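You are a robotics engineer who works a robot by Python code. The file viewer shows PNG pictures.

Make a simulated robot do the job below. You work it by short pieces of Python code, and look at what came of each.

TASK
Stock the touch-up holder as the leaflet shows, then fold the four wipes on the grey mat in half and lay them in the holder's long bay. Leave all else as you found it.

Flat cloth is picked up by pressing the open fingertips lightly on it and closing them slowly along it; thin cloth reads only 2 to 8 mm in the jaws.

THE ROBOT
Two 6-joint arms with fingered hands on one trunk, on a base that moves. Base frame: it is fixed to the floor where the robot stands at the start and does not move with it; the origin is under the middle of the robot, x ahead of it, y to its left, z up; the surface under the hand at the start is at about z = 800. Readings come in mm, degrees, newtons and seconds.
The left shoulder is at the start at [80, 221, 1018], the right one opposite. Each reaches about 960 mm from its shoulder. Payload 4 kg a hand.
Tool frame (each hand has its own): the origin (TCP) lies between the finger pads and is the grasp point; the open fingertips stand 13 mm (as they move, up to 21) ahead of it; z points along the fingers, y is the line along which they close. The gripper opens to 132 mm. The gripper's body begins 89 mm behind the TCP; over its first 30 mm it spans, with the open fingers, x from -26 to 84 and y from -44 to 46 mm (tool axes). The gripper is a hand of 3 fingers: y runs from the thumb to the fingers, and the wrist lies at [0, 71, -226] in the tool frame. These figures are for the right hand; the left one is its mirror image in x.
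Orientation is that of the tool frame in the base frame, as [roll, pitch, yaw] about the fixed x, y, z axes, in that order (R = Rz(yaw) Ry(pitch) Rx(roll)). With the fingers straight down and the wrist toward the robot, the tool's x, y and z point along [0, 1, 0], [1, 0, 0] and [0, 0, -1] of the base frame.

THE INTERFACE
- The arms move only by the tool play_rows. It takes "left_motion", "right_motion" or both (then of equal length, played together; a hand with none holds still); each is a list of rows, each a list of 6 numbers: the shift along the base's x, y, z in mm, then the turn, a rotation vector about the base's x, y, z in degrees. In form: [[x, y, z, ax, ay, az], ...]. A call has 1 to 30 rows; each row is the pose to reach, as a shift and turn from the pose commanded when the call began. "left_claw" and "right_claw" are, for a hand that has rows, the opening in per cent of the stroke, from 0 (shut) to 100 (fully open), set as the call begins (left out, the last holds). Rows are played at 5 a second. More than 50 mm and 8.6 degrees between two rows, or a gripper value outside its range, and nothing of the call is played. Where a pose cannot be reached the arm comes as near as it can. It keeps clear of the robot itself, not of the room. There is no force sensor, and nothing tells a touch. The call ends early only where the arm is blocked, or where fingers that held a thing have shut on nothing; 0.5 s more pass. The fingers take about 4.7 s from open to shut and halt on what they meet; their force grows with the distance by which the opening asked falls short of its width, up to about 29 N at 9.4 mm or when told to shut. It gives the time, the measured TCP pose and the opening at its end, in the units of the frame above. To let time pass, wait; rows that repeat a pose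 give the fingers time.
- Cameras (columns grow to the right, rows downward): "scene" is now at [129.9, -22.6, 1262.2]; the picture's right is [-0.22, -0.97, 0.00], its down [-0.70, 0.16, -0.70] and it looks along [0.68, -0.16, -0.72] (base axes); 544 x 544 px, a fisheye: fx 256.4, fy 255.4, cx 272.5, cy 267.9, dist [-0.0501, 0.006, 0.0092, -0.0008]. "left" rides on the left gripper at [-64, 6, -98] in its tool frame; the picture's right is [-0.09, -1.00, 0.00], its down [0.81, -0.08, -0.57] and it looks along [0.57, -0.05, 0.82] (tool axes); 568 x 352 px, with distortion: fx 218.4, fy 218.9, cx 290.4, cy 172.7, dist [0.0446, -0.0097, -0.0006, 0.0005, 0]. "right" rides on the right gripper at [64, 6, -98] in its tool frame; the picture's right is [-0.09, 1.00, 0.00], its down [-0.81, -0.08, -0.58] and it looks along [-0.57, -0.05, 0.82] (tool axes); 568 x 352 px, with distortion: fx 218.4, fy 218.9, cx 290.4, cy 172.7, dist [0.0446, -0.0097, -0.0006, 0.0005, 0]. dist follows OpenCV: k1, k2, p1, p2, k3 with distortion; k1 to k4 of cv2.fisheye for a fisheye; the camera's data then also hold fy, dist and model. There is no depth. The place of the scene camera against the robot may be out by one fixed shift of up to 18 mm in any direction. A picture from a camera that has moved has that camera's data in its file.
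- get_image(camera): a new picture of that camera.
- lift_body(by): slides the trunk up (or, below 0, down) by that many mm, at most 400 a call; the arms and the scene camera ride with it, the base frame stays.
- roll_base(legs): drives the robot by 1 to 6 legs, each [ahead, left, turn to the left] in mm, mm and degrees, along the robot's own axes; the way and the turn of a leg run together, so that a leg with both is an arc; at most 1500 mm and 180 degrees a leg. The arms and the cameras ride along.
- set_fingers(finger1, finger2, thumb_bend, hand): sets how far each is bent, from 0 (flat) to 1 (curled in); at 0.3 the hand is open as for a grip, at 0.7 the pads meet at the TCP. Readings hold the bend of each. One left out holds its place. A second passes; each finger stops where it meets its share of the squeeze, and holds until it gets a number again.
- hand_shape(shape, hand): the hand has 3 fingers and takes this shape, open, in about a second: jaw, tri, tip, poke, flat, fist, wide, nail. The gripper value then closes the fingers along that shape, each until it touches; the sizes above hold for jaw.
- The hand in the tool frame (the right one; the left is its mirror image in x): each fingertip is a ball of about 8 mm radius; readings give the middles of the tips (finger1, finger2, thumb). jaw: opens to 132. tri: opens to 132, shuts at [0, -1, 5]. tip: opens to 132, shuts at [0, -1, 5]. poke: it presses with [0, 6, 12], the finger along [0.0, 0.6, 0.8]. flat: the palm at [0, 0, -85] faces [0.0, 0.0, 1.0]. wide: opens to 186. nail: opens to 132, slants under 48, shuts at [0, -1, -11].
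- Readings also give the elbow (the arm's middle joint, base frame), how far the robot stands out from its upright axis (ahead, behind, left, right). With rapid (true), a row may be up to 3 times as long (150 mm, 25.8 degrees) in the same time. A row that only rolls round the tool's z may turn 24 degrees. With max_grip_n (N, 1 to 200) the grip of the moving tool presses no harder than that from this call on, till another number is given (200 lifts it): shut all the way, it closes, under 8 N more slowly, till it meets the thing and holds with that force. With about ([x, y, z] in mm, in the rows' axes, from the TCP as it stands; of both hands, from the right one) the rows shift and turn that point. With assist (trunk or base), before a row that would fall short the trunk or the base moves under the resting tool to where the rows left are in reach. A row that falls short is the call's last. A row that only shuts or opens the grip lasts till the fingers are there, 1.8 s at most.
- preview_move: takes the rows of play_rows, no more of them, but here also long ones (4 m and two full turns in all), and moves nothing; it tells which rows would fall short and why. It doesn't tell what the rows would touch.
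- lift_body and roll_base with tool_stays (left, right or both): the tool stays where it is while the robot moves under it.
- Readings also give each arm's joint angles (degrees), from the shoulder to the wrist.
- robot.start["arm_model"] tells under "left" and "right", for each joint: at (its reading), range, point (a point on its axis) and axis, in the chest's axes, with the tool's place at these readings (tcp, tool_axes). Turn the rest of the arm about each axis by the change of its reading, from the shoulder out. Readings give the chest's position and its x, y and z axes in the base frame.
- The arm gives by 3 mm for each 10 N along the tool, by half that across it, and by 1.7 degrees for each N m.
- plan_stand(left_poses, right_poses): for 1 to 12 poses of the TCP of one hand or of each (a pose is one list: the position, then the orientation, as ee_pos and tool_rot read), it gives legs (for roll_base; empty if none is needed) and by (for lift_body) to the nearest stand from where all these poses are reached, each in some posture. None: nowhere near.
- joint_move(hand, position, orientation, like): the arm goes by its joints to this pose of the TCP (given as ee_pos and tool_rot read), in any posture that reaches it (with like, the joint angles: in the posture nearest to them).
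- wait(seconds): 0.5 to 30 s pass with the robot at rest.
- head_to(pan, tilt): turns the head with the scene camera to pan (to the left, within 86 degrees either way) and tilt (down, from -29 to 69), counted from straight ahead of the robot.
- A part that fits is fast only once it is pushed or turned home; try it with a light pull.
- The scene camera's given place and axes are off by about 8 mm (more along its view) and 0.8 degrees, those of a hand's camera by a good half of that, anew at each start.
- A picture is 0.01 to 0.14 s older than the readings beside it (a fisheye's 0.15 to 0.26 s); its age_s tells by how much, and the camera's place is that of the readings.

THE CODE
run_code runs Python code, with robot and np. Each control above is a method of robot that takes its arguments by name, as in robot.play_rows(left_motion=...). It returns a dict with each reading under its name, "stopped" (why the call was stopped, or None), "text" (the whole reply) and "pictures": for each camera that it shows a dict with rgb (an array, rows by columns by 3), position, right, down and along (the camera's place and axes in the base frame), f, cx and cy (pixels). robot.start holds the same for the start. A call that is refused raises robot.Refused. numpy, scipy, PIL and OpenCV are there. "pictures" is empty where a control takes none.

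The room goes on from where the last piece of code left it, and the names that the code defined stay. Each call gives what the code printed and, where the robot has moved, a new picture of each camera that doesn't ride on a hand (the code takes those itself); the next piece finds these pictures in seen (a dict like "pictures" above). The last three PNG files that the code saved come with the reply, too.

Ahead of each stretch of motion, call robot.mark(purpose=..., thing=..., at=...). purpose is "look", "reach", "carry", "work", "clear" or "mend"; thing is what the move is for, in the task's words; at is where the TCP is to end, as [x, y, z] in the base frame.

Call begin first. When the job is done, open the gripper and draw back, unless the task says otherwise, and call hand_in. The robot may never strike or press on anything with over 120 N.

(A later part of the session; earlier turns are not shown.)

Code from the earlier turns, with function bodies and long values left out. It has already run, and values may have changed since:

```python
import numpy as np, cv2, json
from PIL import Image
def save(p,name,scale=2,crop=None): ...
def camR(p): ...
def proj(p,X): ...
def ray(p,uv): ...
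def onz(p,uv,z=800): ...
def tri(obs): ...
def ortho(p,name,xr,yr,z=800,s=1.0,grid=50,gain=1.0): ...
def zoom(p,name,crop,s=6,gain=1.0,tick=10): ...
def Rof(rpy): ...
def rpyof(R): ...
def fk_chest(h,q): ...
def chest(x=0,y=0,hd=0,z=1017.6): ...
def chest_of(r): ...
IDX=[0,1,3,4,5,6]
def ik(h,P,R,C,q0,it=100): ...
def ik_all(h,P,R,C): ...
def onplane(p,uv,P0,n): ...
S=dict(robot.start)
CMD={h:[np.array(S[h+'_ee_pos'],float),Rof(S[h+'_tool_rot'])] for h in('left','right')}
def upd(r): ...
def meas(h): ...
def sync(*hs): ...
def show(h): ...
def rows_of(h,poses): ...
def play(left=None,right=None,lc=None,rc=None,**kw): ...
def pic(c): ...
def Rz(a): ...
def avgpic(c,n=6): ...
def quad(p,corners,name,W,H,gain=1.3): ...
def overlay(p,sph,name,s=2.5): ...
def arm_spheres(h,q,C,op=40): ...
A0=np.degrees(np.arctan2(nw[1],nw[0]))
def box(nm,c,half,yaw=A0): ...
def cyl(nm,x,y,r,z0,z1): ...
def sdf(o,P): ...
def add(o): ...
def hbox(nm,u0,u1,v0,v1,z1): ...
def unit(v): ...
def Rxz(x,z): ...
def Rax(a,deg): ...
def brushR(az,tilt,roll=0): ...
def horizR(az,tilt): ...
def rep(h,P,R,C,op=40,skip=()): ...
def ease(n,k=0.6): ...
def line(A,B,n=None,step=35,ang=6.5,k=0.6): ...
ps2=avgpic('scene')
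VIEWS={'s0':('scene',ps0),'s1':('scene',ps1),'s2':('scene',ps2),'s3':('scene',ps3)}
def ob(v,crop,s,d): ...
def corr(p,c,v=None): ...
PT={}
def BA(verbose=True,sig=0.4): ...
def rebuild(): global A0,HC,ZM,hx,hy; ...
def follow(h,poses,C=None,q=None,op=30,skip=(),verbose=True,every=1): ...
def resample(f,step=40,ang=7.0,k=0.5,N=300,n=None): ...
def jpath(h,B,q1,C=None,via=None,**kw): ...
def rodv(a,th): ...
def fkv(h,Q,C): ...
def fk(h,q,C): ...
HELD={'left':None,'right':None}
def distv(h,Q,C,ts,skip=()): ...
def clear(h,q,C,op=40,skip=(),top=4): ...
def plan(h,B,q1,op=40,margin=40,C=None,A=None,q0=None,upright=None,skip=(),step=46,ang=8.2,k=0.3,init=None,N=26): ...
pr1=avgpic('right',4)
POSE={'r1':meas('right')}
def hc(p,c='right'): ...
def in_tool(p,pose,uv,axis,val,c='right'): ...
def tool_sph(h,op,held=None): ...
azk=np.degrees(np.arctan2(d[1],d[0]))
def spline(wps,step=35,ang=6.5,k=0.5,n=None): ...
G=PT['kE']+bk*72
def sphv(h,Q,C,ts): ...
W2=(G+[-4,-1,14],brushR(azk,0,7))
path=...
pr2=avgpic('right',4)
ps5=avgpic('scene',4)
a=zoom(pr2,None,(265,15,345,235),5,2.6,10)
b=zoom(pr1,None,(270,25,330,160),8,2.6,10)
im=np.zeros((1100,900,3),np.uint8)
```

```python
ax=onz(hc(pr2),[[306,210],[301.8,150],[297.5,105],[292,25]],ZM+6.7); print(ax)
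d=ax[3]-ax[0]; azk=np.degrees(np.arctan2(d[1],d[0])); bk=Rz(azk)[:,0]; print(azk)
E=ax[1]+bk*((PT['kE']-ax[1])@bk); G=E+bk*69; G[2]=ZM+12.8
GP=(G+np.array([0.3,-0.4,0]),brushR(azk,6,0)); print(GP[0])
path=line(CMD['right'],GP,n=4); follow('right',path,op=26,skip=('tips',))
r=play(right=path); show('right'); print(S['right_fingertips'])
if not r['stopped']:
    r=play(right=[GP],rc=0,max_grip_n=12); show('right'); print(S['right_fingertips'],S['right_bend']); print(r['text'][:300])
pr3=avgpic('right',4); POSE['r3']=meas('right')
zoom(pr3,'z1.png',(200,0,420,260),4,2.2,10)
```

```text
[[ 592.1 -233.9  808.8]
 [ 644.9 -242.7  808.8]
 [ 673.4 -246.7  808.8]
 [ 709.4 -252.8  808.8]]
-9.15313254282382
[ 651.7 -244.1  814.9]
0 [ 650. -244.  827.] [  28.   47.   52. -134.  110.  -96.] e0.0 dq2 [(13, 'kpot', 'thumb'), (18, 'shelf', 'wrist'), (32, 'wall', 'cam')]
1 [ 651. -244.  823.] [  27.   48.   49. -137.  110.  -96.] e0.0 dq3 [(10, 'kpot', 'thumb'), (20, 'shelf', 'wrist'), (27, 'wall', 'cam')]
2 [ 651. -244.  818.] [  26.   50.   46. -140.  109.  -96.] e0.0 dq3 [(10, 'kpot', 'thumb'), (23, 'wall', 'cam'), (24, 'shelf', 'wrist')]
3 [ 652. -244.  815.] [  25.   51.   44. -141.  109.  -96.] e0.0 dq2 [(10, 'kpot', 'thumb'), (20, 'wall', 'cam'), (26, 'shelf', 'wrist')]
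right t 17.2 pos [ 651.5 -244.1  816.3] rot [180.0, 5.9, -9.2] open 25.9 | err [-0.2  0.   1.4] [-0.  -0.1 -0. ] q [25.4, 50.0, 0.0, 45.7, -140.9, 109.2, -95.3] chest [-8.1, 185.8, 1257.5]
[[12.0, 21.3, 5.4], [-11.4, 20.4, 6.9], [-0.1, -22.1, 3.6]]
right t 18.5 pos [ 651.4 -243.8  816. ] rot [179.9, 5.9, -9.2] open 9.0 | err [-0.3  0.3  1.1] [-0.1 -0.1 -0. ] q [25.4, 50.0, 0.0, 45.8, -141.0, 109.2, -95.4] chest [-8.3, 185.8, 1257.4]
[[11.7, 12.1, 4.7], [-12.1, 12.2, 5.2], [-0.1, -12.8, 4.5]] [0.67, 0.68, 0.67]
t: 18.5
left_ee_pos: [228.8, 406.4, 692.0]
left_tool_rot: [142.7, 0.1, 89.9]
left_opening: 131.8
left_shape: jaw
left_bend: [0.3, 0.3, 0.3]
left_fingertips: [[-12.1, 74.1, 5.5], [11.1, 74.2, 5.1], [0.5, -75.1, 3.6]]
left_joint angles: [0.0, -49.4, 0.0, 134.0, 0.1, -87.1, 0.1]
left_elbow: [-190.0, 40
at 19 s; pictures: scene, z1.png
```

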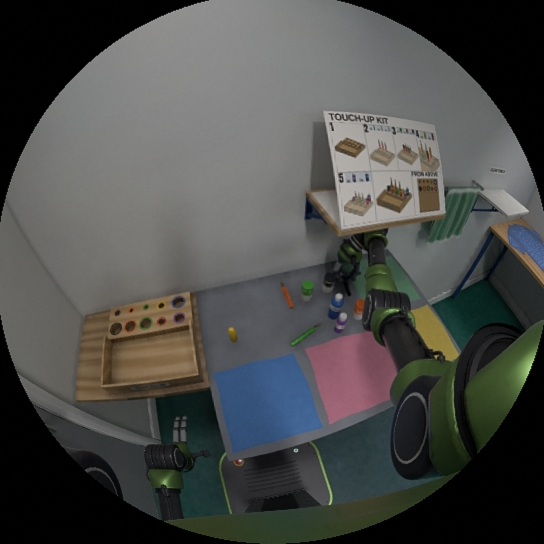

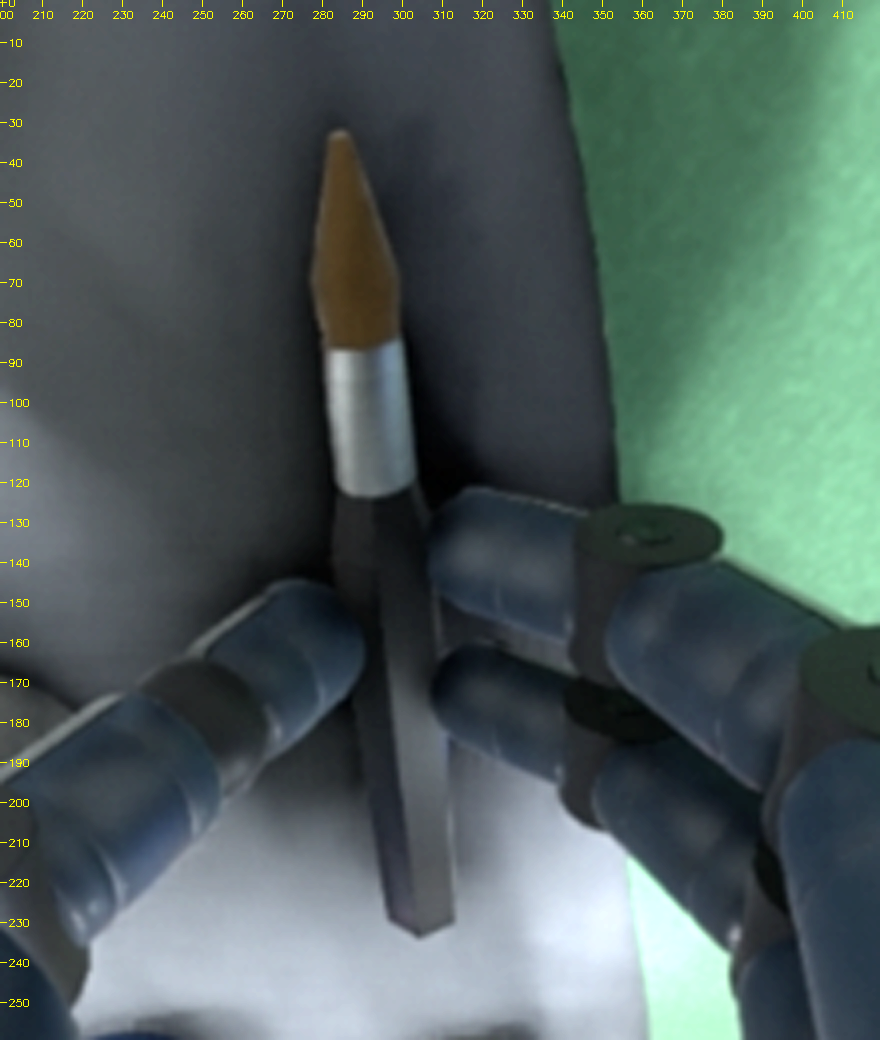

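```python
def sdf(o,P):
    if o[0]=='cap':
        a,b,r=o[2:]; t=np.clip((P-a)@(b-a)/((b-a)@(b-a)),0,1); return np.linalg.norm(P-a-t[:,None]*(b-a),axis=1)-r
    if o[0]=='box': d=np.abs((P-o[2])@o[4])-o[3]
    else: d=np.stack([np.linalg.norm(P[:,:2]-o[2],axis=1)-o[3],np.abs(P[:,2]-(o[4]+o[5])/2)-(o[5]-o[4])/2],1)
    return np.linalg.norm(np.maximum(d,0),axis=1)+np.minimum(d.max(1),0)
tW=Rz(A0)[:,1]; nW=Rz(A0)[:,0]
sp=onplane(hc(ps2,'scene'),[[310.8,144.8],[333.3,136.4],[340,138.5],[315.5,150]],PT['brB']-tW*12,tW); print(sp,PT['brB'],PT['shB'])
_rb=rebuild
def rebuild():
    _rb()
    for nm,off in(('br1',0),('br2',405)):
        b=PT['brB']-tW*(off+12)
        add(box(nm,b+[0,0,44]-nW*3,(5,15,45),A0)); add(('cap',nm+'b',b-nW*6+[0,0,16],b-nW*120+[0,0,76],10)); add(('cap',nm+'c',b-nW*6+[0,0,80],b-nW*165+[0,0,80],11))
rebuild()
def ikp(h,P,R,C,q0=(0,30,0,80,-120,80,-110)):
    q,e=ik(h,P,R,C,q0); return q,e
def rp(nm,P,R,C,op,skip=(),h='right',q0=(0,30,0,80,-120,80,-110)):
    q,e=ikp(h,P,R,C,q0); print('  ',nm,np.round(q[IDX]),'e%.0f'%e,clear(h,q,C,op,skip,3))
d=PT['oT']-PT['oE']; azo=np.degrees(np.arctan2(d[1],d[0])); d=PT['gT']-PT['gE']; azg=np.degrees(np.arctan2(d[1],d[0]))
Go=PT['oE']+Rz(azo)[:,0]*65+[0,2,0];Go[2]=816; Gg=PT['gE']+Rz(azg)[:,0]*62;Gg[2]=816
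for by,cz in((330,1257),(330,1300),(370,1290)):
    C=chest(-10,by,0,cz); print(by,cz)
    for k,az in(('Hkb',18),('Hob',18),('Hgb',12)): rp(k,PT[k]+[0,0,54]-horizR(az,7)[:,2]*6,horizR(az,7),C,12,q0=(-30,30,0,70,-120,25,-140))
    rp('obr',Go,brushR(azo,6,-3),C,22,('tips',)); rp('gbr',Gg,brushR(azg,6),C,22,('tips',))
    for k,az in(('kpot',-25),('opot',-50),('gpot',-15),('rcr',-45),('ycr',10),('bbot',-30)):
        P=(PT[k] if k in PT else np.array([503,185,865.]))-[0,0,5]; rp(k,P,horizR(az,50),C,50,(k,k+'2'))
    for k,az in(('Hkp',25),('Hgp',15),('Hy',10),('Hp',10)): rp(k,PT[k]+[0,0,30],horizR(az,45),C,45)
```

```text
[[ 773.  -113.5 1044.7]
 [ 650.7 -119.8 1107.5]
 [ 619.7 -121.4 1111.8]
 [ 740.7 -115.2 1039.3]] [ 756.3 -102.4 1032.8] [ 548.4 -112.1 1121.9]
wall yaw 2.9570853556351575 holder yaw 1.6609666941913654 mat z 802.0833605234162
330 1257
   Hkb [ -42.   26.   67. -117.   18. -149.] e0 [(14, 'hfront', 'fore'), (20, 'hblock', 'lug'), (31, 'hleft', 'palm')]
   Hob [ -37.   20.   76. -118.   24. -148.] e0 [(7, 'hfront', 'fore'), (13, 'hright', 'fore'), (20, 'hblock', 'lug')]
   Hgb [ -33.   15.   84. -126.   23. -139.] e0 [(5, 'hfront', 'fore'), (5, 'hright', 'fore'), (20, 'hblock', 'lug')]
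   obr [  16.   45.   56. -143.  115.  -95.] e0 [(5, 'gpot', 'f2'), (6, 'wall', 'cam'), (13, 'br1b', 'fore')]
   gbr [  29.    8.  114. -146.   97.  -38.] e0 [(17, 'bbot', 'cam'), (22, 'bbot2', 'cam'), (26, 'pbot', 'cam')]
   kpot [  35.   21.   95. -134.   85. -106.] e0 [(9, 'bbot', 'lug'), (18, 'gpot', 'thumb'), (27, 'bbot2', 'lug')]
   opot [  44.    6.  115. -144.   80.  -91.] e0 [(4, 'bbot', 'thumb'), (5, 'bbot2', 'thumb'), (32, 'pbot', 'lug')]
   gpot [  29.   15.  104. -132.   90. -106.] e0 [(24, 'bbot2', 'f2'), (26, 'kpot', 'f1'), (30, 'bbot', 'f2')]
   rcr [  57.   12.  106. -133.   88. -105.] e0 [(12, 'opot', 'thumb'), (35, 'mat', 'f2'), (85, 'bbot2', 'thumb')]
   ycr [   4.   -7.  129. -132.   92. -103.] e0 [(38, 'mat', 'f2'), (72, 'hright', 'thumb'), (87, 'side', 'thumb')]
   bbot [  40.    8.  120. -134.   94.  -97.] e0 [(21, 'pbot', 'f2'), (31, 'opot', 'f2'), (37, 'mat', 'elbow')]
   Hkp [ -41.   30.   79. -148.   61.  -94.] e0 [(9, 'hblock', 'f2'), (9, 'hleft', 'thumb'), (49, 'side', 'f2')]
   Hgp [ -33.   18.   96. -151.   65.  -89.] e0 [(9, 'hblock', 'f2'), (49, 'side', 'f2'), (60, 'mat', 'elbow')]
   Hy [ -26.   22.   90. -148.   65.  -92.] e0 [(9, 'hblock', 'f2'), (32, 'wall', 'f1'), (49, 'side', 'f2')]
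   Hp [ -21.   10.  108. -146.   71.  -93.] e0 [(9, 'hblock', 'f2'), (11, 'hright', 'f2'), (40, 'mat', 'elbow')]
330 1300
   Hkb [ -42.   27.   58.  -92.   16. -172.] e8 [(19, 'hblock', 'lug'), (29, 'hfront', 'fore'), (31, 'hleft', 'palm')]
   Hob [ -37.   20.   69. -101.   22. -165.] e0 [(20, 'hblock', 'lug'), (22, 'hfront', 'fore'), (28, 'hright', 'fore')]
   Hgb [ -33.   15.   76. -109.   20. -157.] e0 [(17, 'hfront', 'fore'), (18, 'hright', 'fore'), (20, 'hblock', 'lug')]
   obr [  16.   45.   49. -145.  109. -100.] e0 [(5, 'gpot', 'f2'), (6, 'wall', 'cam'), (13, 'br1b', 'fore')]
   gbr [  29.    5.  110. -146.   91.  -42.] e0 [(17, 'bbot', 'cam'), (22, 'bbot2', 'cam'), (26, 'pbot', 'cam')]
   kpot [  35.   19.   90. -134.   80. -111.] e0 [(9, 'bbot', 'lug'), (18, 'gpot', 'thumb'), (27, 'bbot2', 'lug')]
   opot [  44.    4.  111. -143.   75.  -96.] e0 [(4, 'bbot', 'thumb'), (5, 'bbot2', 'thumb'), (32, 'pbot', 'lug')]
   gpot [  29.   13.   99. -132.   86. -111.] e0 [(24, 'bbot2', 'f2'), (26, 'kpot', 'f1'), (30, 'bbot', 'f2')]
   rcr [  57.   10.  102. -133.   84. -110.] e0 [(12, 'opot', 'thumb'), (35, 'mat', 'f2'), (85, 'bbot2', 'thumb')]
   ycr [   4.   -9.  124. -132.   87. -109.] e0 [(38, 'mat', 'f2'), (72, 'hright', 'thumb'), (87, 'side', 'thumb')]
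   bbot [  40.    4.  116. -134.   89. -102.] e0 [(21, 'pbot', 'f2'), (31, 'opot', 'f2'), (65, 'gpot', 'thumb')]
   Hkp [ -41.   28.   74. -146.   55.  -98.] e0 [(9, 'hblock', 'f2'), (9, 'hleft', 'thumb'), (49, 'side', 'f2')]
   Hgp [ -33.   17.   92. -149.   59.  -92.] e0 [(9, 'hblock', 'f2'), (49, 'side', 'f2'), (85, 'hfront', 'fore')]
   Hy [ -26.   21.   85. -146.   59.  -96.] e0 [(9, 'hblock', 'f2'), (32, 'wall', 'f1'), (49, 'side', 'f2')]
   Hp [ -21.    8.  104. -145.   66.  -97.] e0 [(9, 'hblock', 'f2'), (11, 'hright', 'f2'), (49, 'side', 'f2')]
370 1290
   Hkb [ -39.   22.   68. -105.   20. -162.] e0 [(20, 'hblock', 'lug'), (21, 'hfront', 'fore'), (31, 'hleft', 'palm')]
   Hob [ -33.   16.   76. -107.   27. -159.] e0 [(15, 'hfront', 'fore'), (20, 'hblock', 'lug'), (26, 'hright', 'fore')]
   Hgb [ -29.   11.   83. -112.   25. -154.] e0 [(13, 'hfront', 'fore'), (14, 'hright', 'fore'), (20, 'hblock', 'lug')]
   obr [  20.   48.   45. -146.  110. -103.] e0 [(5, 'gpot', 'f2'), (6, 'wall', 'cam'), (13, 'br1b', 'fore')]
   gbr [  34.    9.  107. -144.   94.  -45.] e0 [(17, 'bbot', 'cam'), (22, 'bbot2', 'cam'), (26, 'pbot', 'cam')]
   kpot [  38.   23.   86. -132.   83. -113.] e0 [(9, 'bbot', 'lug'), (18, 'gpot', 'thumb'), (27, 'bbot2', 'lug')]
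   opot [  48.    8.  107. -140.   77.  -98.] e0 [(4, 'bbot', 'thumb'), (5, 'bbot2', 'thumb'), (32, 'pbot', 'lug')]
   gpot [  34.   16.   96. -130.   89. -114.] e0 [(24, 'bbot2', 'f2'), (26, 'kpot', 'f1'), (30, 'bbot', 'f2')]
   rcr [  59.   16.   96. -132.   85. -112.] e0 [(12, 'opot', 'thumb'), (35, 'mat', 'f2'), (85, 'bbot2', 'thumb')]
   ycr [  11.   -8.  125. -129.   93. -112.] e0 [(38, 'mat', 'f2'), (72, 'hright', 'thumb'), (87, 'side', 'thumb')]
   bbot [  44.    9.  113. -132.   92. -104.] e0 [(21, 'pbot', 'f2'), (31, 'opot', 'f2'), (65, 'gpot', 'thumb')]
   Hkp [ -38.   24.   82. -145.   60.  -99.] e0 [(9, 'hblock', 'f2'), (9, 'hleft', 'thumb'), (49, 'side', 'f2')]
   Hgp [ -29.   14.   97. -147.   64.  -94.] e0 [(9, 'hblock', 'f2'), (49, 'side', 'f2'), (78, 'hfront', 'fore')]
   Hy [ -21.   19.   90. -144.   64.  -98.] e0 [(9, 'hblock', 'f2'), (32, 'wall', 'f1'), (49, 'side', 'f2')]
   Hp [ -16.    6.  107. -142.   70. -100.] e0 [(9, 'hblock', 'f2'), (11, 'hright', 'f2'), (49, 'side', 'f2')]
at 19 s; pictures: none, as the robot has not moved
```

```python
p,R=POSE['r3']; Eb=np.r_[E[:2],ZM+6.7]; Tb=Eb+bk*128
HELD['right']=((Eb-p)@R,(Tb-p)@R,7); print(HELD['right'])
CAR=(np.array([560,-40,985.]),horizR(-5,20))
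path=spline([CMD['right'],(np.array([649,-245,828.]),brushR(azk,2,5)),(np.array([636,-246,848.]),brushR(azk,-12,15)),(np.array([612,-243,880.]),brushR(azk,-29,13)),(np.array([575,-215,945.]),brushR(azk,-48,4)),(np.array([555,-130,980.]),horizR(-7,29)),CAR],step=34,ang=6.5)
follow('right',path,op=10,skip=())
print(robot.preview_move(right_motion=rows_of('right',path))['text'])
```

```text
(array([-67.9,  -0. ,  14.3]), array([59.4, -0.1,  1.1]), 7)
0 [ 651. -245.  821.] [  26.   49.   47. -139.  110.  -96.] e0.0 dq2 [(3, 'mat', 'held'), (13, 'kpot', 'thumb'), (21, 'shelf', 'wrist')]
1 [ 649. -245.  827.] [  27.   48.   51. -135.  111.  -96.] e0.0 dq3 [(7, 'mat', 'held'), (15, 'kpot', 'thumb'), (17, 'shelf', 'wrist')]
2 [ 647. -245.  833.] [  29.   46.   54. -132.  111.  -96.] e0.0 dq4 [(10, 'mat', 'held'), (14, 'shelf', 'wrist'), (19, 'kpot', 'thumb')]
3 [ 644. -246.  838.] [  30.   44.   58. -128.  111.  -96.] e0.0 dq4 [(11, 'mat', 'held'), (14, 'shelf', 'wrist'), (22, 'kpot', 'thumb')]
4 [ 640. -246.  843.] [  32.   41.   64. -124.  111.  -97.] e0.0 dq5 [(11, 'mat', 'held'), (15, 'shelf', 'wrist'), (24, 'kpot', 'thumb')]
5 [ 635. -246.  849.] [  33.   37.   70. -120.  109.  -97.] e0.0 dq6 [(12, 'mat', 'held'), (16, 'shelf', 'wrist'), (26, 'kpot', 'thumb')]
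6 [ 628. -245.  858.] [  35.   33.   78. -118.  108.  -98.] e0.0 dq8 [(15, 'mat', 'held'), (19, 'shelf', 'wrist'), (28, 'kpot', 'thumb')]
7 [ 619. -244.  869.] [  35.   28.   86. -117.  106.  -99.] e0.0 dq8 [(20, 'mat', 'held'), (33, 'shelf', 'wrist'), (34, 'kpot', 'thumb')]
8 [ 610. -243.  884.] [  36.   24.   94. -117.  104. -100.] e0.0 dq8 [(29, 'mat', 'held'), (35, 'opot', 'held'), (40, 'kpot', 'thumb')]
9 [ 599. -240.  902.] [  36.   20.  102. -118.  102. -102.] e0.0 dq8 [(29, 'opot', 'held'), (42, 'mat', 'held'), (50, 'kpot', 'thumb')]
10 [ 588. -233.  922.] [  36.   17.  110. -119.  101. -103.] e0.0 dq8 [(23, 'opot', 'held'), (52, 'bbot2', 'held'), (55, 'mat', 'elbow')]
11 [ 577. -218.  942.] [  36.   13.  117. -120.   99. -105.] e0.0 dq7 [(24, 'opot', 'held'), (39, 'bbot2', 'held'), (43, 'shelf', 'cam')]
12 [ 567. -194.  959.] [  34.    9.  124. -121.   96. -107.] e0.0 dq7 [(21, 'bbot2', 'held'), (26, 'bbot', 'held'), (36, 'shelf', 'cam')]
13 [ 560. -167.  970.] [  31.    5.  129. -122.   93. -109.] e0.0 dq5 [(3, 'bbot', 'held'), (15, 'bbot2', 'held'), (34, 'mat', 'elbow')]
14 [ 556. -141.  978.] [  28.    1.  132. -123.   89. -111.] e0.0 dq4 [(1, 'bbot', 'held'), (21, 'bbot2', 'held'), (34, 'mat', 'elbow')]
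15 [ 554. -115.  982.] [  24.   -1.  134. -125.   85. -112.] e0.0 dq4 [(19, 'bbot', 'held'), (28, 'bbot2', 'held'), (40, 'mat', 'elbow')]
16 [555. -92. 984.] [  21.   -4.  135. -126.   81. -113.] e0.0 dq4 [(41, 'bbot', 'held'), (43, 'bbot2', 'held'), (47, 'mat', 'elbow')]
17 [557. -72. 985.] [  17.   -6.  136. -127.   77. -114.] e0.0 dq4 [(54, 'mat', 'elbow'), (60, 'bbot2', 'held'), (61, 'bbot', 'held')]
18 [558. -54. 985.] [  14.   -7.  136. -129.   73. -115.] e0.0 dq4 [(55, 'mat', 'elbow'), (70, 'gpot', 'held'), (73, 'shelf', 'cam')]
19 [560. -40. 985.] [  12.   -8.  136. -130.   70. -116.] e0.0 dq3 [(57, 'mat', 'elbow'), (72, 'gpot', 'held'), (83, 'shelf', 'cam')]
every row is in reach
right fingertips at the last pose, as now bent (base frame): [[568.0, -53.0, 995.0], [560.0, -52.0, 973.0], [565.0, -27.0, 984.0]]
at 19 s; pictures: scene
```

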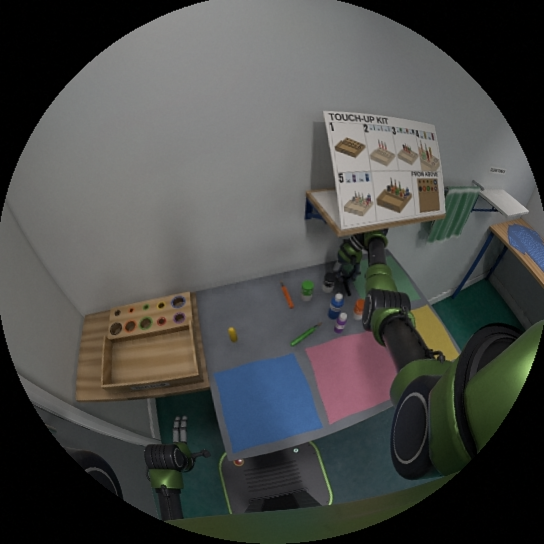

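```python
CAR=(np.array([590,150,975.]),horizR(5,14))
path=spline([CMD['right'],(np.array([649,-245,828.]),brushR(azk,2,5)),(np.array([638,-246,848.]),brushR(azk,-12,15)),(np.array([620,-244,882.]),brushR(azk,-30,13)),(np.array([608,-222,935.]),brushR(azk,-50,5)),(np.array([608,-150,966.]),horizR(-7,27)),(np.array([600,-20,975.]),horizR(-2,19)),CAR],step=44,ang=7,k=0.45)
follow('right',path,op=10,skip=())
print(robot.preview_move(right_motion=rows_of('right',path))['text'])
```

```text
0 [ 650. -245.  822.] [  26.   49.   48. -138.  110.  -96.] e0.0 dq3 [(3, 'mat', 'held'), (13, 'kpot', 'thumb'), (20, 'shelf', 'wrist')]
1 [ 649. -245.  829.] [  28.   47.   52. -134.  111.  -96.] e0.0 dq4 [(8, 'mat', 'held'), (16, 'kpot', 'thumb'), (16, 'shelf', 'wrist')]
2 [ 647. -246.  835.] [  29.   45.   55. -130.  111.  -96.] e0.0 dq4 [(10, 'mat', 'held'), (14, 'shelf', 'wrist'), (20, 'kpot', 'thumb')]
3 [ 644. -246.  840.] [  31.   43.   60. -126.  111.  -96.] e0.0 dq4 [(11, 'mat', 'held'), (15, 'shelf', 'wrist'), (23, 'kpot', 'thumb')]
4 [ 640. -246.  845.] [  32.   40.   65. -122.  110.  -97.] e0.0 dq5 [(11, 'mat', 'held'), (16, 'shelf', 'wrist'), (25, 'kpot', 'thumb')]
5 [ 635. -246.  853.] [  34.   36.   72. -119.  109.  -98.] e0.0 dq7 [(13, 'mat', 'held'), (16, 'shelf', 'wrist'), (26, 'kpot', 'thumb')]
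6 [ 629. -245.  863.] [  35.   31.   80. -118.  107.  -99.] e0.0 dq8 [(18, 'mat', 'held'), (21, 'shelf', 'wrist'), (29, 'kpot', 'thumb')]
7 [ 623. -244.  876.] [  35.   27.   88. -117.  104. -100.] e0.0 dq8 [(24, 'mat', 'held'), (35, 'kpot', 'thumb'), (36, 'shelf', 'wrist')]
8 [ 617. -244.  891.] [  36.   23.   95. -117.  102. -102.] e0.0 dq7 [(33, 'mat', 'held'), (42, 'kpot', 'thumb'), (45, 'opot', 'held')]
9 [ 612. -242.  908.] [  36.   20.  102. -118.   99. -104.] e0.0 dq6 [(45, 'mat', 'held'), (46, 'opot', 'held'), (51, 'kpot', 'thumb')]
10 [ 609. -233.  925.] [  35.   17.  108. -119.   96. -107.] e0.0 dq6 [(49, 'opot', 'held'), (52, 'kpot', 'held'), (55, 'mat', 'elbow')]
11 [ 608. -212.  942.] [  33.   13.  114. -120.   92. -111.] e0.0 dq6 [(44, 'kpot', 'held'), (46, 'mat', 'elbow'), (46, 'shelf', 'cam')]
12 [ 608. -179.  957.] [  29.    9.  119. -122.   87. -114.] e0.0 dq5 [(35, 'kpot', 'held'), (36, 'shelf', 'cam'), (38, 'mat', 'elbow')]
13 [ 608. -139.  969.] [  24.    5.  123. -124.   81. -117.] e0.0 dq6 [(30, 'shelf', 'cam'), (33, 'mat', 'elbow'), (36, 'br1c', 'cam')]
14 [606. -98. 974.] [  19.    1.  126. -125.   76. -119.] e0.0 dq5 [(32, 'shelf', 'cam'), (34, 'gpot', 'held'), (35, 'mat', 'elbow')]
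15 [603. -58. 975.] [  14.   -1.  128. -127.   72. -119.] e0.0 dq5 [(36, 'gpot', 'held'), (40, 'mat', 'elbow'), (53, 'shelf', 'cam')]
16 [600. -20. 975.] [   9.   -3.  129. -129.   68. -119.] e0.0 dq5 [(46, 'mat', 'elbow'), (55, 'gpot', 'held'), (83, 'shelf', 'cam')]
17 [598.  15. 975.] [   3.   -4.  129. -131.   64. -118.] e0.0 dq5 [(46, 'mat', 'elbow'), (83, 'gpot', 'held'), (113, 'shelf', 'cam')]
18 [595.  48. 975.] [  -2.   -5.  129. -133.   60. -117.] e0.0 dq5 [(45, 'mat', 'elbow'), (112, 'gpot', 'held'), (128, 'wall', 'held')]
19 [594.  78. 975.] [  -6.   -5.  128. -136.   57. -116.] e0.0 dq5 [(45, 'mat', 'elbow'), (128, 'ycr', 'held'), (129, 'wall', 'held')]
20 [592. 105. 975.] [ -11.   -5.  128. -138.   55. -115.] e0.0 dq4 [(44, 'mat', 'elbow'), (108, 'ycr', 'held'), (130, 'wall', 'held')]
21 [591. 129. 975.] [ -14.   -4.  127. -140.   53. -114.] e0.0 dq4 [(44, 'mat', 'elbow'), (93, 'ycr', 'held'), (130, 'wall', 'held')]
22 [590. 150. 975.] [ -17.   -4.  126. -142.   51. -113.] e0.0 dq3 [(43, 'mat', 'elbow'), (82, 'ycr', 'held'), (131, 'wall', 'held')]
every row is in reach
right fingertips at the last pose, as now bent (base frame): [[599.0, 139.0, 986.0], [593.0, 138.0, 963.0], [593.0, 163.0, 975.0]]
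at 19 s; pictures: scene
```

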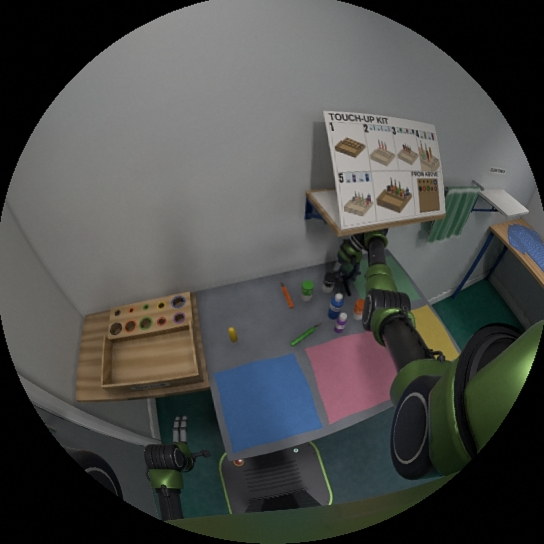

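```python
CAR=(np.array([600,280,970.]),horizR(10,13))
path=spline([CMD['right'],(np.array([649,-245,828.]),brushR(azk,2,5)),(np.array([638,-246,848.]),brushR(azk,-12,15)),(np.array([620,-244,882.]),brushR(azk,-30,13)),(np.array([608,-222,935.]),brushR(azk,-50,5)),(np.array([608,-150,966.]),horizR(-7,27)),(np.array([602,-20,976.]),horizR(-2,19)),CAR],step=46,ang=7,k=0.45)
print(len(path),follow('right',path,op=10,verbose=False))
robot.mark(purpose='carry',thing='black brush',at=[665,608,890])
r=play(right=path); show('right'); print(S['right_fingertips'])
pr4=avgpic('right',4); POSE['r4']=meas('right')
zoom(pr4,'z1.png',(0,0,568,352),2.5,1.3,20)
```

```text
26 (array([ -32.5,    4.8,    0. ,  114.4, -153. ,   42.9, -105.3]), (3, 'mat', 'held'))
STOPPED: stopped in row 5 (right hand): the held thing left the tool; the commanded pose is now the measured one
t: 20.0
left_ee_pos: [228.9, 406.4, 691.9]
left_tool_rot: [142.7, 0.1, 89.9]
left_opening: 131.8
left_shape: jaw
left_bend: [0.3, 0.3, 0.3]
left_fingertips: [[-12.1, 74.1, 5.5], [11.1, 74.2, 5.1], [0.5, -75.1, 3.6]]
left_joint angles: [0.0, -49.4, 0.0, 134.0, 0.1, -87.1, 0.1]
left_elbow: [-190.0, 408.0, 985.0]
right_ee_pos: [642.5, -245.8, 842.0]
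right_tool_rot: [-167.8, -6.3, -10.5]
right_opening: 0.0
right_shape: jaw
right_bend: [0.72, 0.72, 0.71]
right_fingertips: [[12.5, 2.7, 4.7], [-11.8, 3.1, 4.9], [-0.5, -4.6, 3.1]]
right_joint angles: [31.2, 41.5, 0.0, 62.4, -125.2, 110.9, -96.2]
right
right t 20.0 pos [ 642.5 -245.8  842. ] rot [-167.8, -6.3, -10.5] open 0.0 | err [0. 0. 0.] [0. 0. 0.] q [31.2, 41.5, 0.0, 62.4, -125.2, 110.9, -96.2] chest [-8.3, 185.8, 1257.4]
[[12.5, 2.7, 4.7], [-11.8, 3.1, 4.9], [-0.5, -4.6, 3.1]]
at 20 s; pictures: scene, z1.png
```

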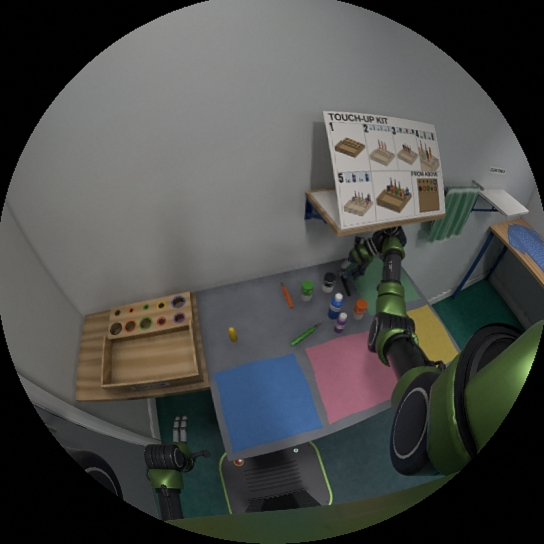

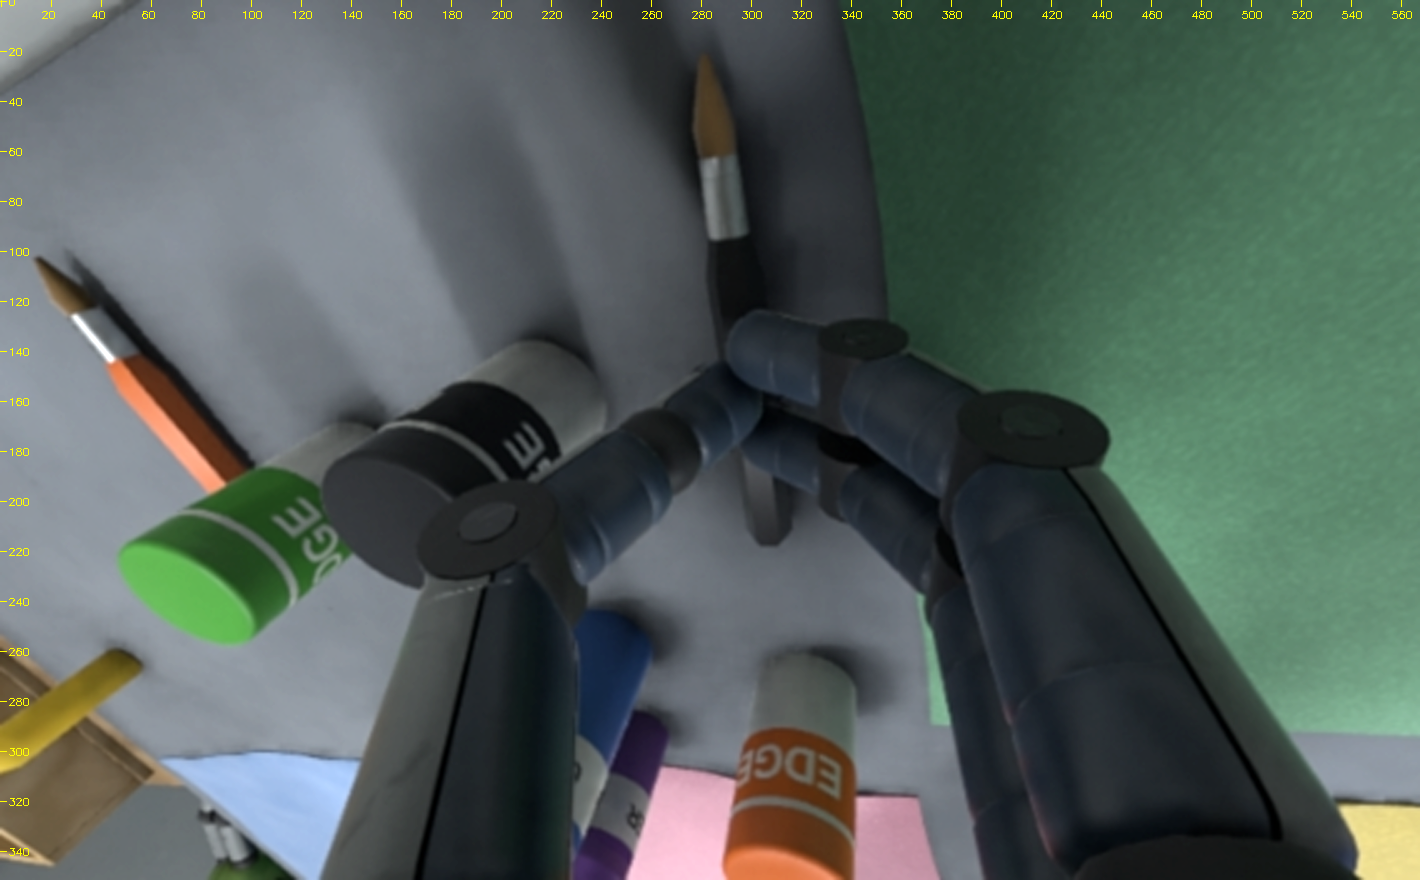

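```python
HELD['right']=None
VIEWS['r4']=('right',pr4); VIEWS['r3']=('right',pr3)
ob('r4',(0,0),2.5,dict(gNL=(931,722),pFR=(919,796),gpot=(188,590),oTip=(36,258),bFL=(160,758)))
ob('r1',(0,0),2.5,dict(oTip=(217,206)))
BA(); rebuild()
print(PT['oTip'],PT['gpot'],PT['kpot'])
print(onz(hc(pr4),[[281.3,20.5],[286.3,61.5],[290.5,94],[307,213]],ZM+6))
a=zoom(pr4,None,(265,10,335,230),5,2.8,10); b=zoom(pr4,None,(5,90,115,205),7,1.8,10)
im=np.zeros((1100,1130,3),np.uint8); im[:,:350]=a; im[:805,360:]=b; Image.fromarray(im).save('z1.png')
```

```text
scene [10.57, -1.16, -6.58, 0.11, -0.08, 0.76] sd [2.55, 2.44, 2.59, 0.19, 0.18, 0.18]
left [-0.0, 0.0, -0.0, 0.0, 0.0, -0.0] sd [3.0, 3.0, 4.0, 0.4, 0.4, 0.4]
right [-5.38, 1.26, -1.97, -0.24, 0.1, 0.31] sd [0.65, 0.71, 0.94, 0.21, 0.15, 0.19]
{'mat': np.float64(801.6), 'blk': np.float64(834.2)} [1.3 2.7]
s0 rms 0.14 [0.19, 0.29, -0.14, -0.01, -0.0, 0.04] {}
s1 rms 0.22 [-0.04, 0.18, 0.01, 0.03, 0.01, -0.01] {}
s2 rms 0.17 [-0.14, -1.08, -0.08, 0.01, -0.01, -0.06] {}
s3 rms 0.17 [-0.03, 0.26, 0.23, -0.02, -0.0, 0.02] {}
r1 rms 0.23 [0.27, 0.12, -0.08, -0.02, -0.02, -0.01] {}
r0 rms 0.21 [-0.01, -0.15, 0.14, -0.05, -0.01, -0.02] {}
r2 rms 0.16 [-0.15, 0.09, -0.49, 0.02, -0.07, 0.01] {}
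r4 rms 0.22 [-0.09, -0.03, 0.39, 0.01, 0.07, -0.02] {}
tool [[-1.3, -1.8], [-1.3, 0.1], [-1.0, -0.9], [2.2, -0.0], [1.2, 0.7], [0.5, 1.8]]
wall yaw 2.993106142936866 holder yaw 1.6962403153001333 mat z 801.5675724856403
[714.8 -12.4 809.5] [621.1 -79.9 866.5] [ 638.2 -168.3  865.7]
[[ 710.  -245.6  807.6]
 [ 691.  -243.2  807.6]
 [ 673.4 -241.1  807.6]
 [ 580.6 -230.9  807.6]]
at 20 s; pictures: z1.png
```

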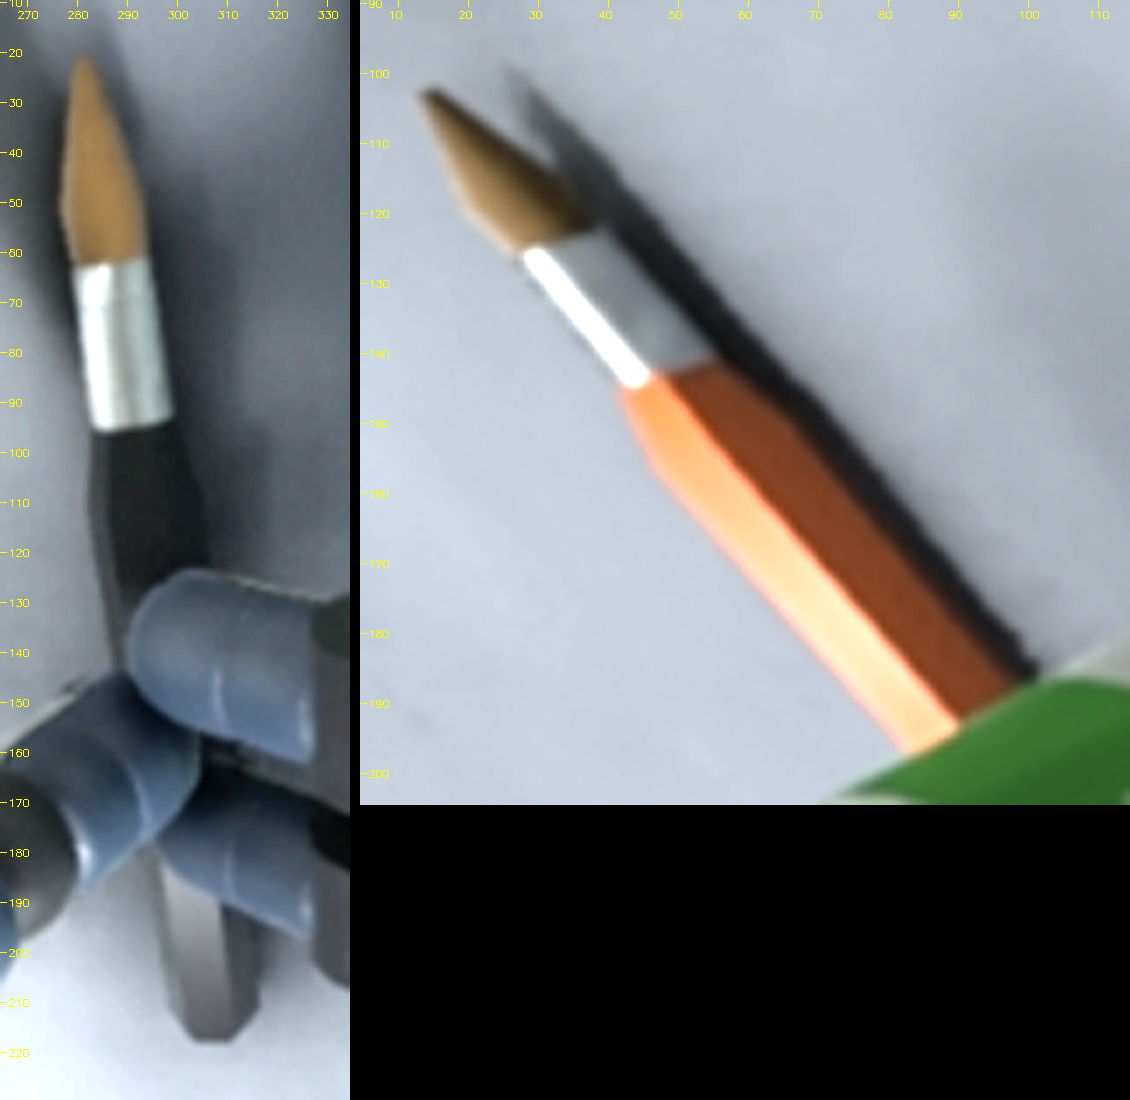

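```python
ax=onz(hc(pr4),[[281.3,20.5],[286.6,62],[290.8,94.5],[307.2,210]],ZM+6.6); print(ax)
d=ax[0]-ax[3]; azk=np.degrees(np.arctan2(d[1],d[0])); bk=Rz(azk)[:,0]; print(azk)
E=ax[0]-bk*128.5; G=E+bk*71; G[2]=812.0
GP=(G,brushR(azk,2,-1.5))
mid=(G+[-2,-2,17],brushR(azk,-1,5))
path=spline([CMD['right'],mid,GP],n=7,k=0.7); follow('right',path,op=24,skip=('tips',))
robot.mark(purpose='mend',thing='black brush',at=list(map(float,G)))
r=play(right=path,rc=18); show('right'); print(S['right_fingertips'],S['right_bend'])
pr5=avgpic('right',4); POSE['r5']=meas('right')
zoom(pr5,'z1.png',(140,0,420,260),4,2.2,10)
```

```text
[[ 709.9 -245.7  808.2]
 [ 690.7 -243.4  808.2]
 [ 673.2 -241.4  808.2]
 [ 584.1 -232.   808.2]]
-6.215190243579198
0 [ 644. -245.  841.] [  31.   42.   61. -127.  111.  -97.] e0.0 dq2 [(13, 'shelf', 'wrist'), (18, 'kpot', 'thumb'), (53, 'wall', 'cam')]
1 [ 646. -244.  838.] [  30.   44.   59. -129.  111.  -97.] e0.0 dq2 [(13, 'shelf', 'wrist'), (15, 'kpot', 'thumb'), (47, 'wall', 'cam')]
2 [ 649. -243.  834.] [  29.   45.   56. -132.  112.  -98.] e0.0 dq3 [(13, 'kpot', 'thumb'), (13, 'shelf', 'wrist'), (40, 'wall', 'cam')]
3 [ 651. -241.  828.] [  27.   46.   54. -135.  111.  -99.] e0.0 dq3 [(9, 'kpot', 'thumb'), (16, 'shelf', 'wrist'), (33, 'wall', 'cam')]
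4 [ 652. -240.  821.] [  26.   47.   53. -138.  111.  -99.] e0.0 dq3 [(4, 'kpot', 'thumb'), (20, 'shelf', 'wrist'), (29, 'wall', 'cam')]
5 [ 653. -240.  815.] [  25.   47.   52. -141.  110.  -98.] e0.0 dq2 [(3, 'kpot', 'thumb'), (24, 'shelf', 'wrist'), (26, 'wall', 'cam')]
6 [ 653. -239.  812.] [  25.   47.   51. -142.  109.  -98.] e0.0 dq1 [(2, 'kpot', 'thumb'), (24, 'wall', 'cam'), (26, 'shelf', 'wrist')]
right t 22.1 pos [ 652.4 -239.   814.5] rot [178.5, 1.9, -6.1] open 24.5 | err [-0.3  0.5  2.5] [-0.  -0.1  0.2] q [24.7, 46.6, 0.0, 52.3, -141.8, 110.0, -98.1] chest [-9.1, 186.1, 1257.4]
[[11.8, 20.5, 5.0], [-11.9, 19.4, 5.4], [0.0, -21.0, 4.1]] [0.63, 0.63, 0.62]
at 22 s; pictures: scene, z1.png
```

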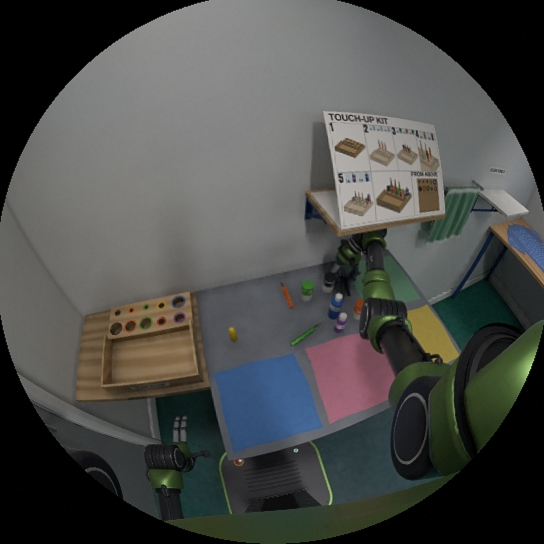

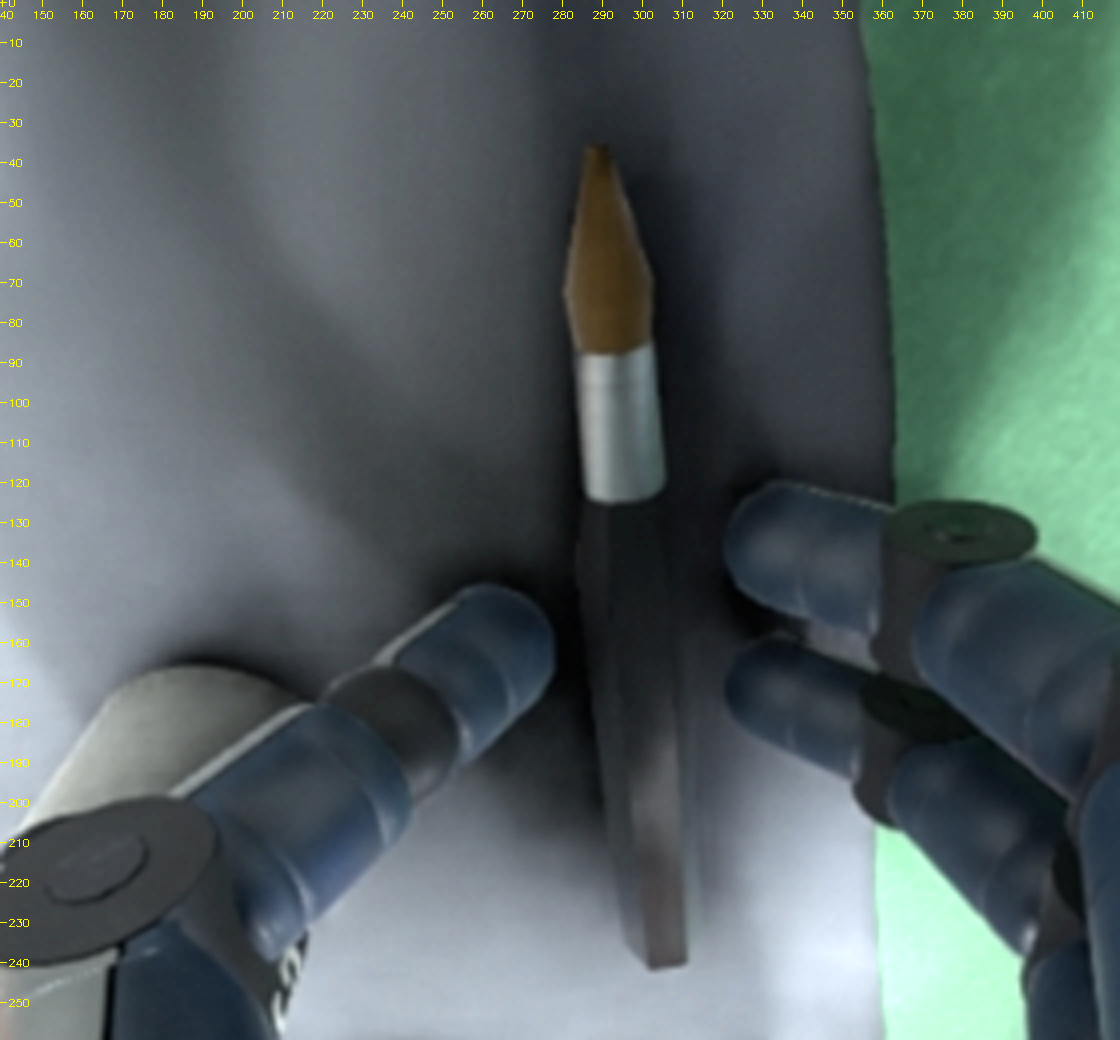

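```python
r=play(right=[GP],rc=0,max_grip_n=7); show('right'); print(S['right_fingertips'],S['right_bend'])
pr6=avgpic('right',4); POSE['r6']=meas('right')
zoom(pr6,'z1.png',(200,20,420,260),4.5,2.4,10) if False else zoom(pr6,'z1.png',(200,20,420,260),4,2.4,10)
```

```text
right t 23.4 pos [ 653.3 -238.   814.8] rot [178.7, 1.9, -5.9] open 10.1 | err [0.6 1.5 2.8] [ 0.2 -0.1  0.4] q [24.7, 46.6, 0.0, 52.3, -141.6, 110.0, -98.2] chest [-8.7, 186.5, 1257.3]
[[11.5, 11.7, 4.5], [-11.5, 11.2, 5.6], [0.3, -16.3, 3.9]] [0.68, 0.68, 0.66]
at 23 s; pictures: scene, z1.png
```

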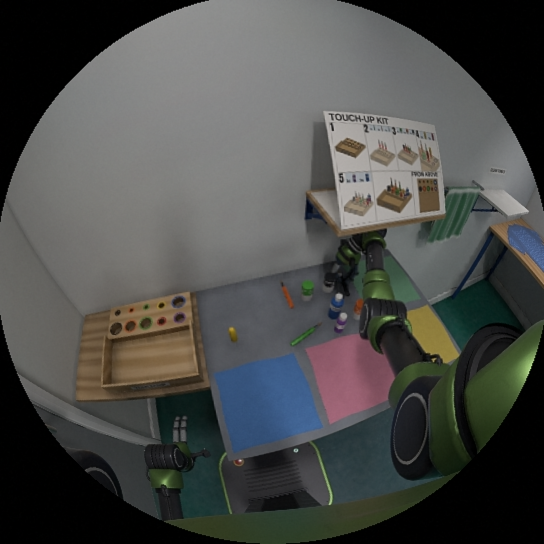

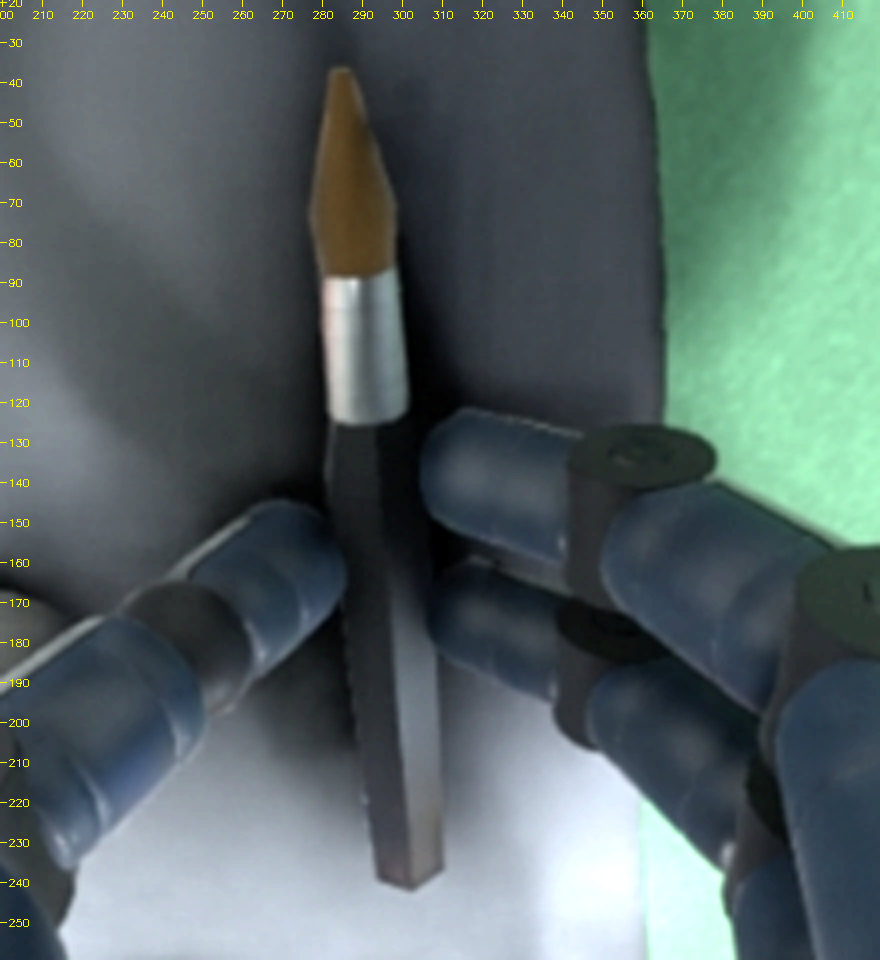

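```python
robot.mark(purpose='carry',thing='black brush',at=[665,608,890])
r=play(right=[(G+[0,0,7],GP[1]),(G+[-0.5,-1,15],brushR(azk,1,2))]); show('right'); print(S['right_fingertips'],S['right_bend'])
pr7=avgpic('right',4); POSE['r7']=meas('right')
zoom(pr7,'z1.png',(200,20,420,260),4,2.4,10)
```

```text
right t 24.2 pos [ 652.  -241.1  827.8] rot [-178.0, 0.9, -6.3] open 9.7 | err [-0.2 -0.6  0.8] [-0.  -0.1 -0.1] q [26.1, 46.7, 0.0, 53.6, -137.8, 111.6, -97.5] chest [-8.5, 185.5, 1257.3]
[[12.2, 12.6, 5.9], [-12.1, 11.0, 5.9], [0.3, -16.3, 3.9]] [0.68, 0.68, 0.66]
at 24 s; pictures: scene, z1.png
```

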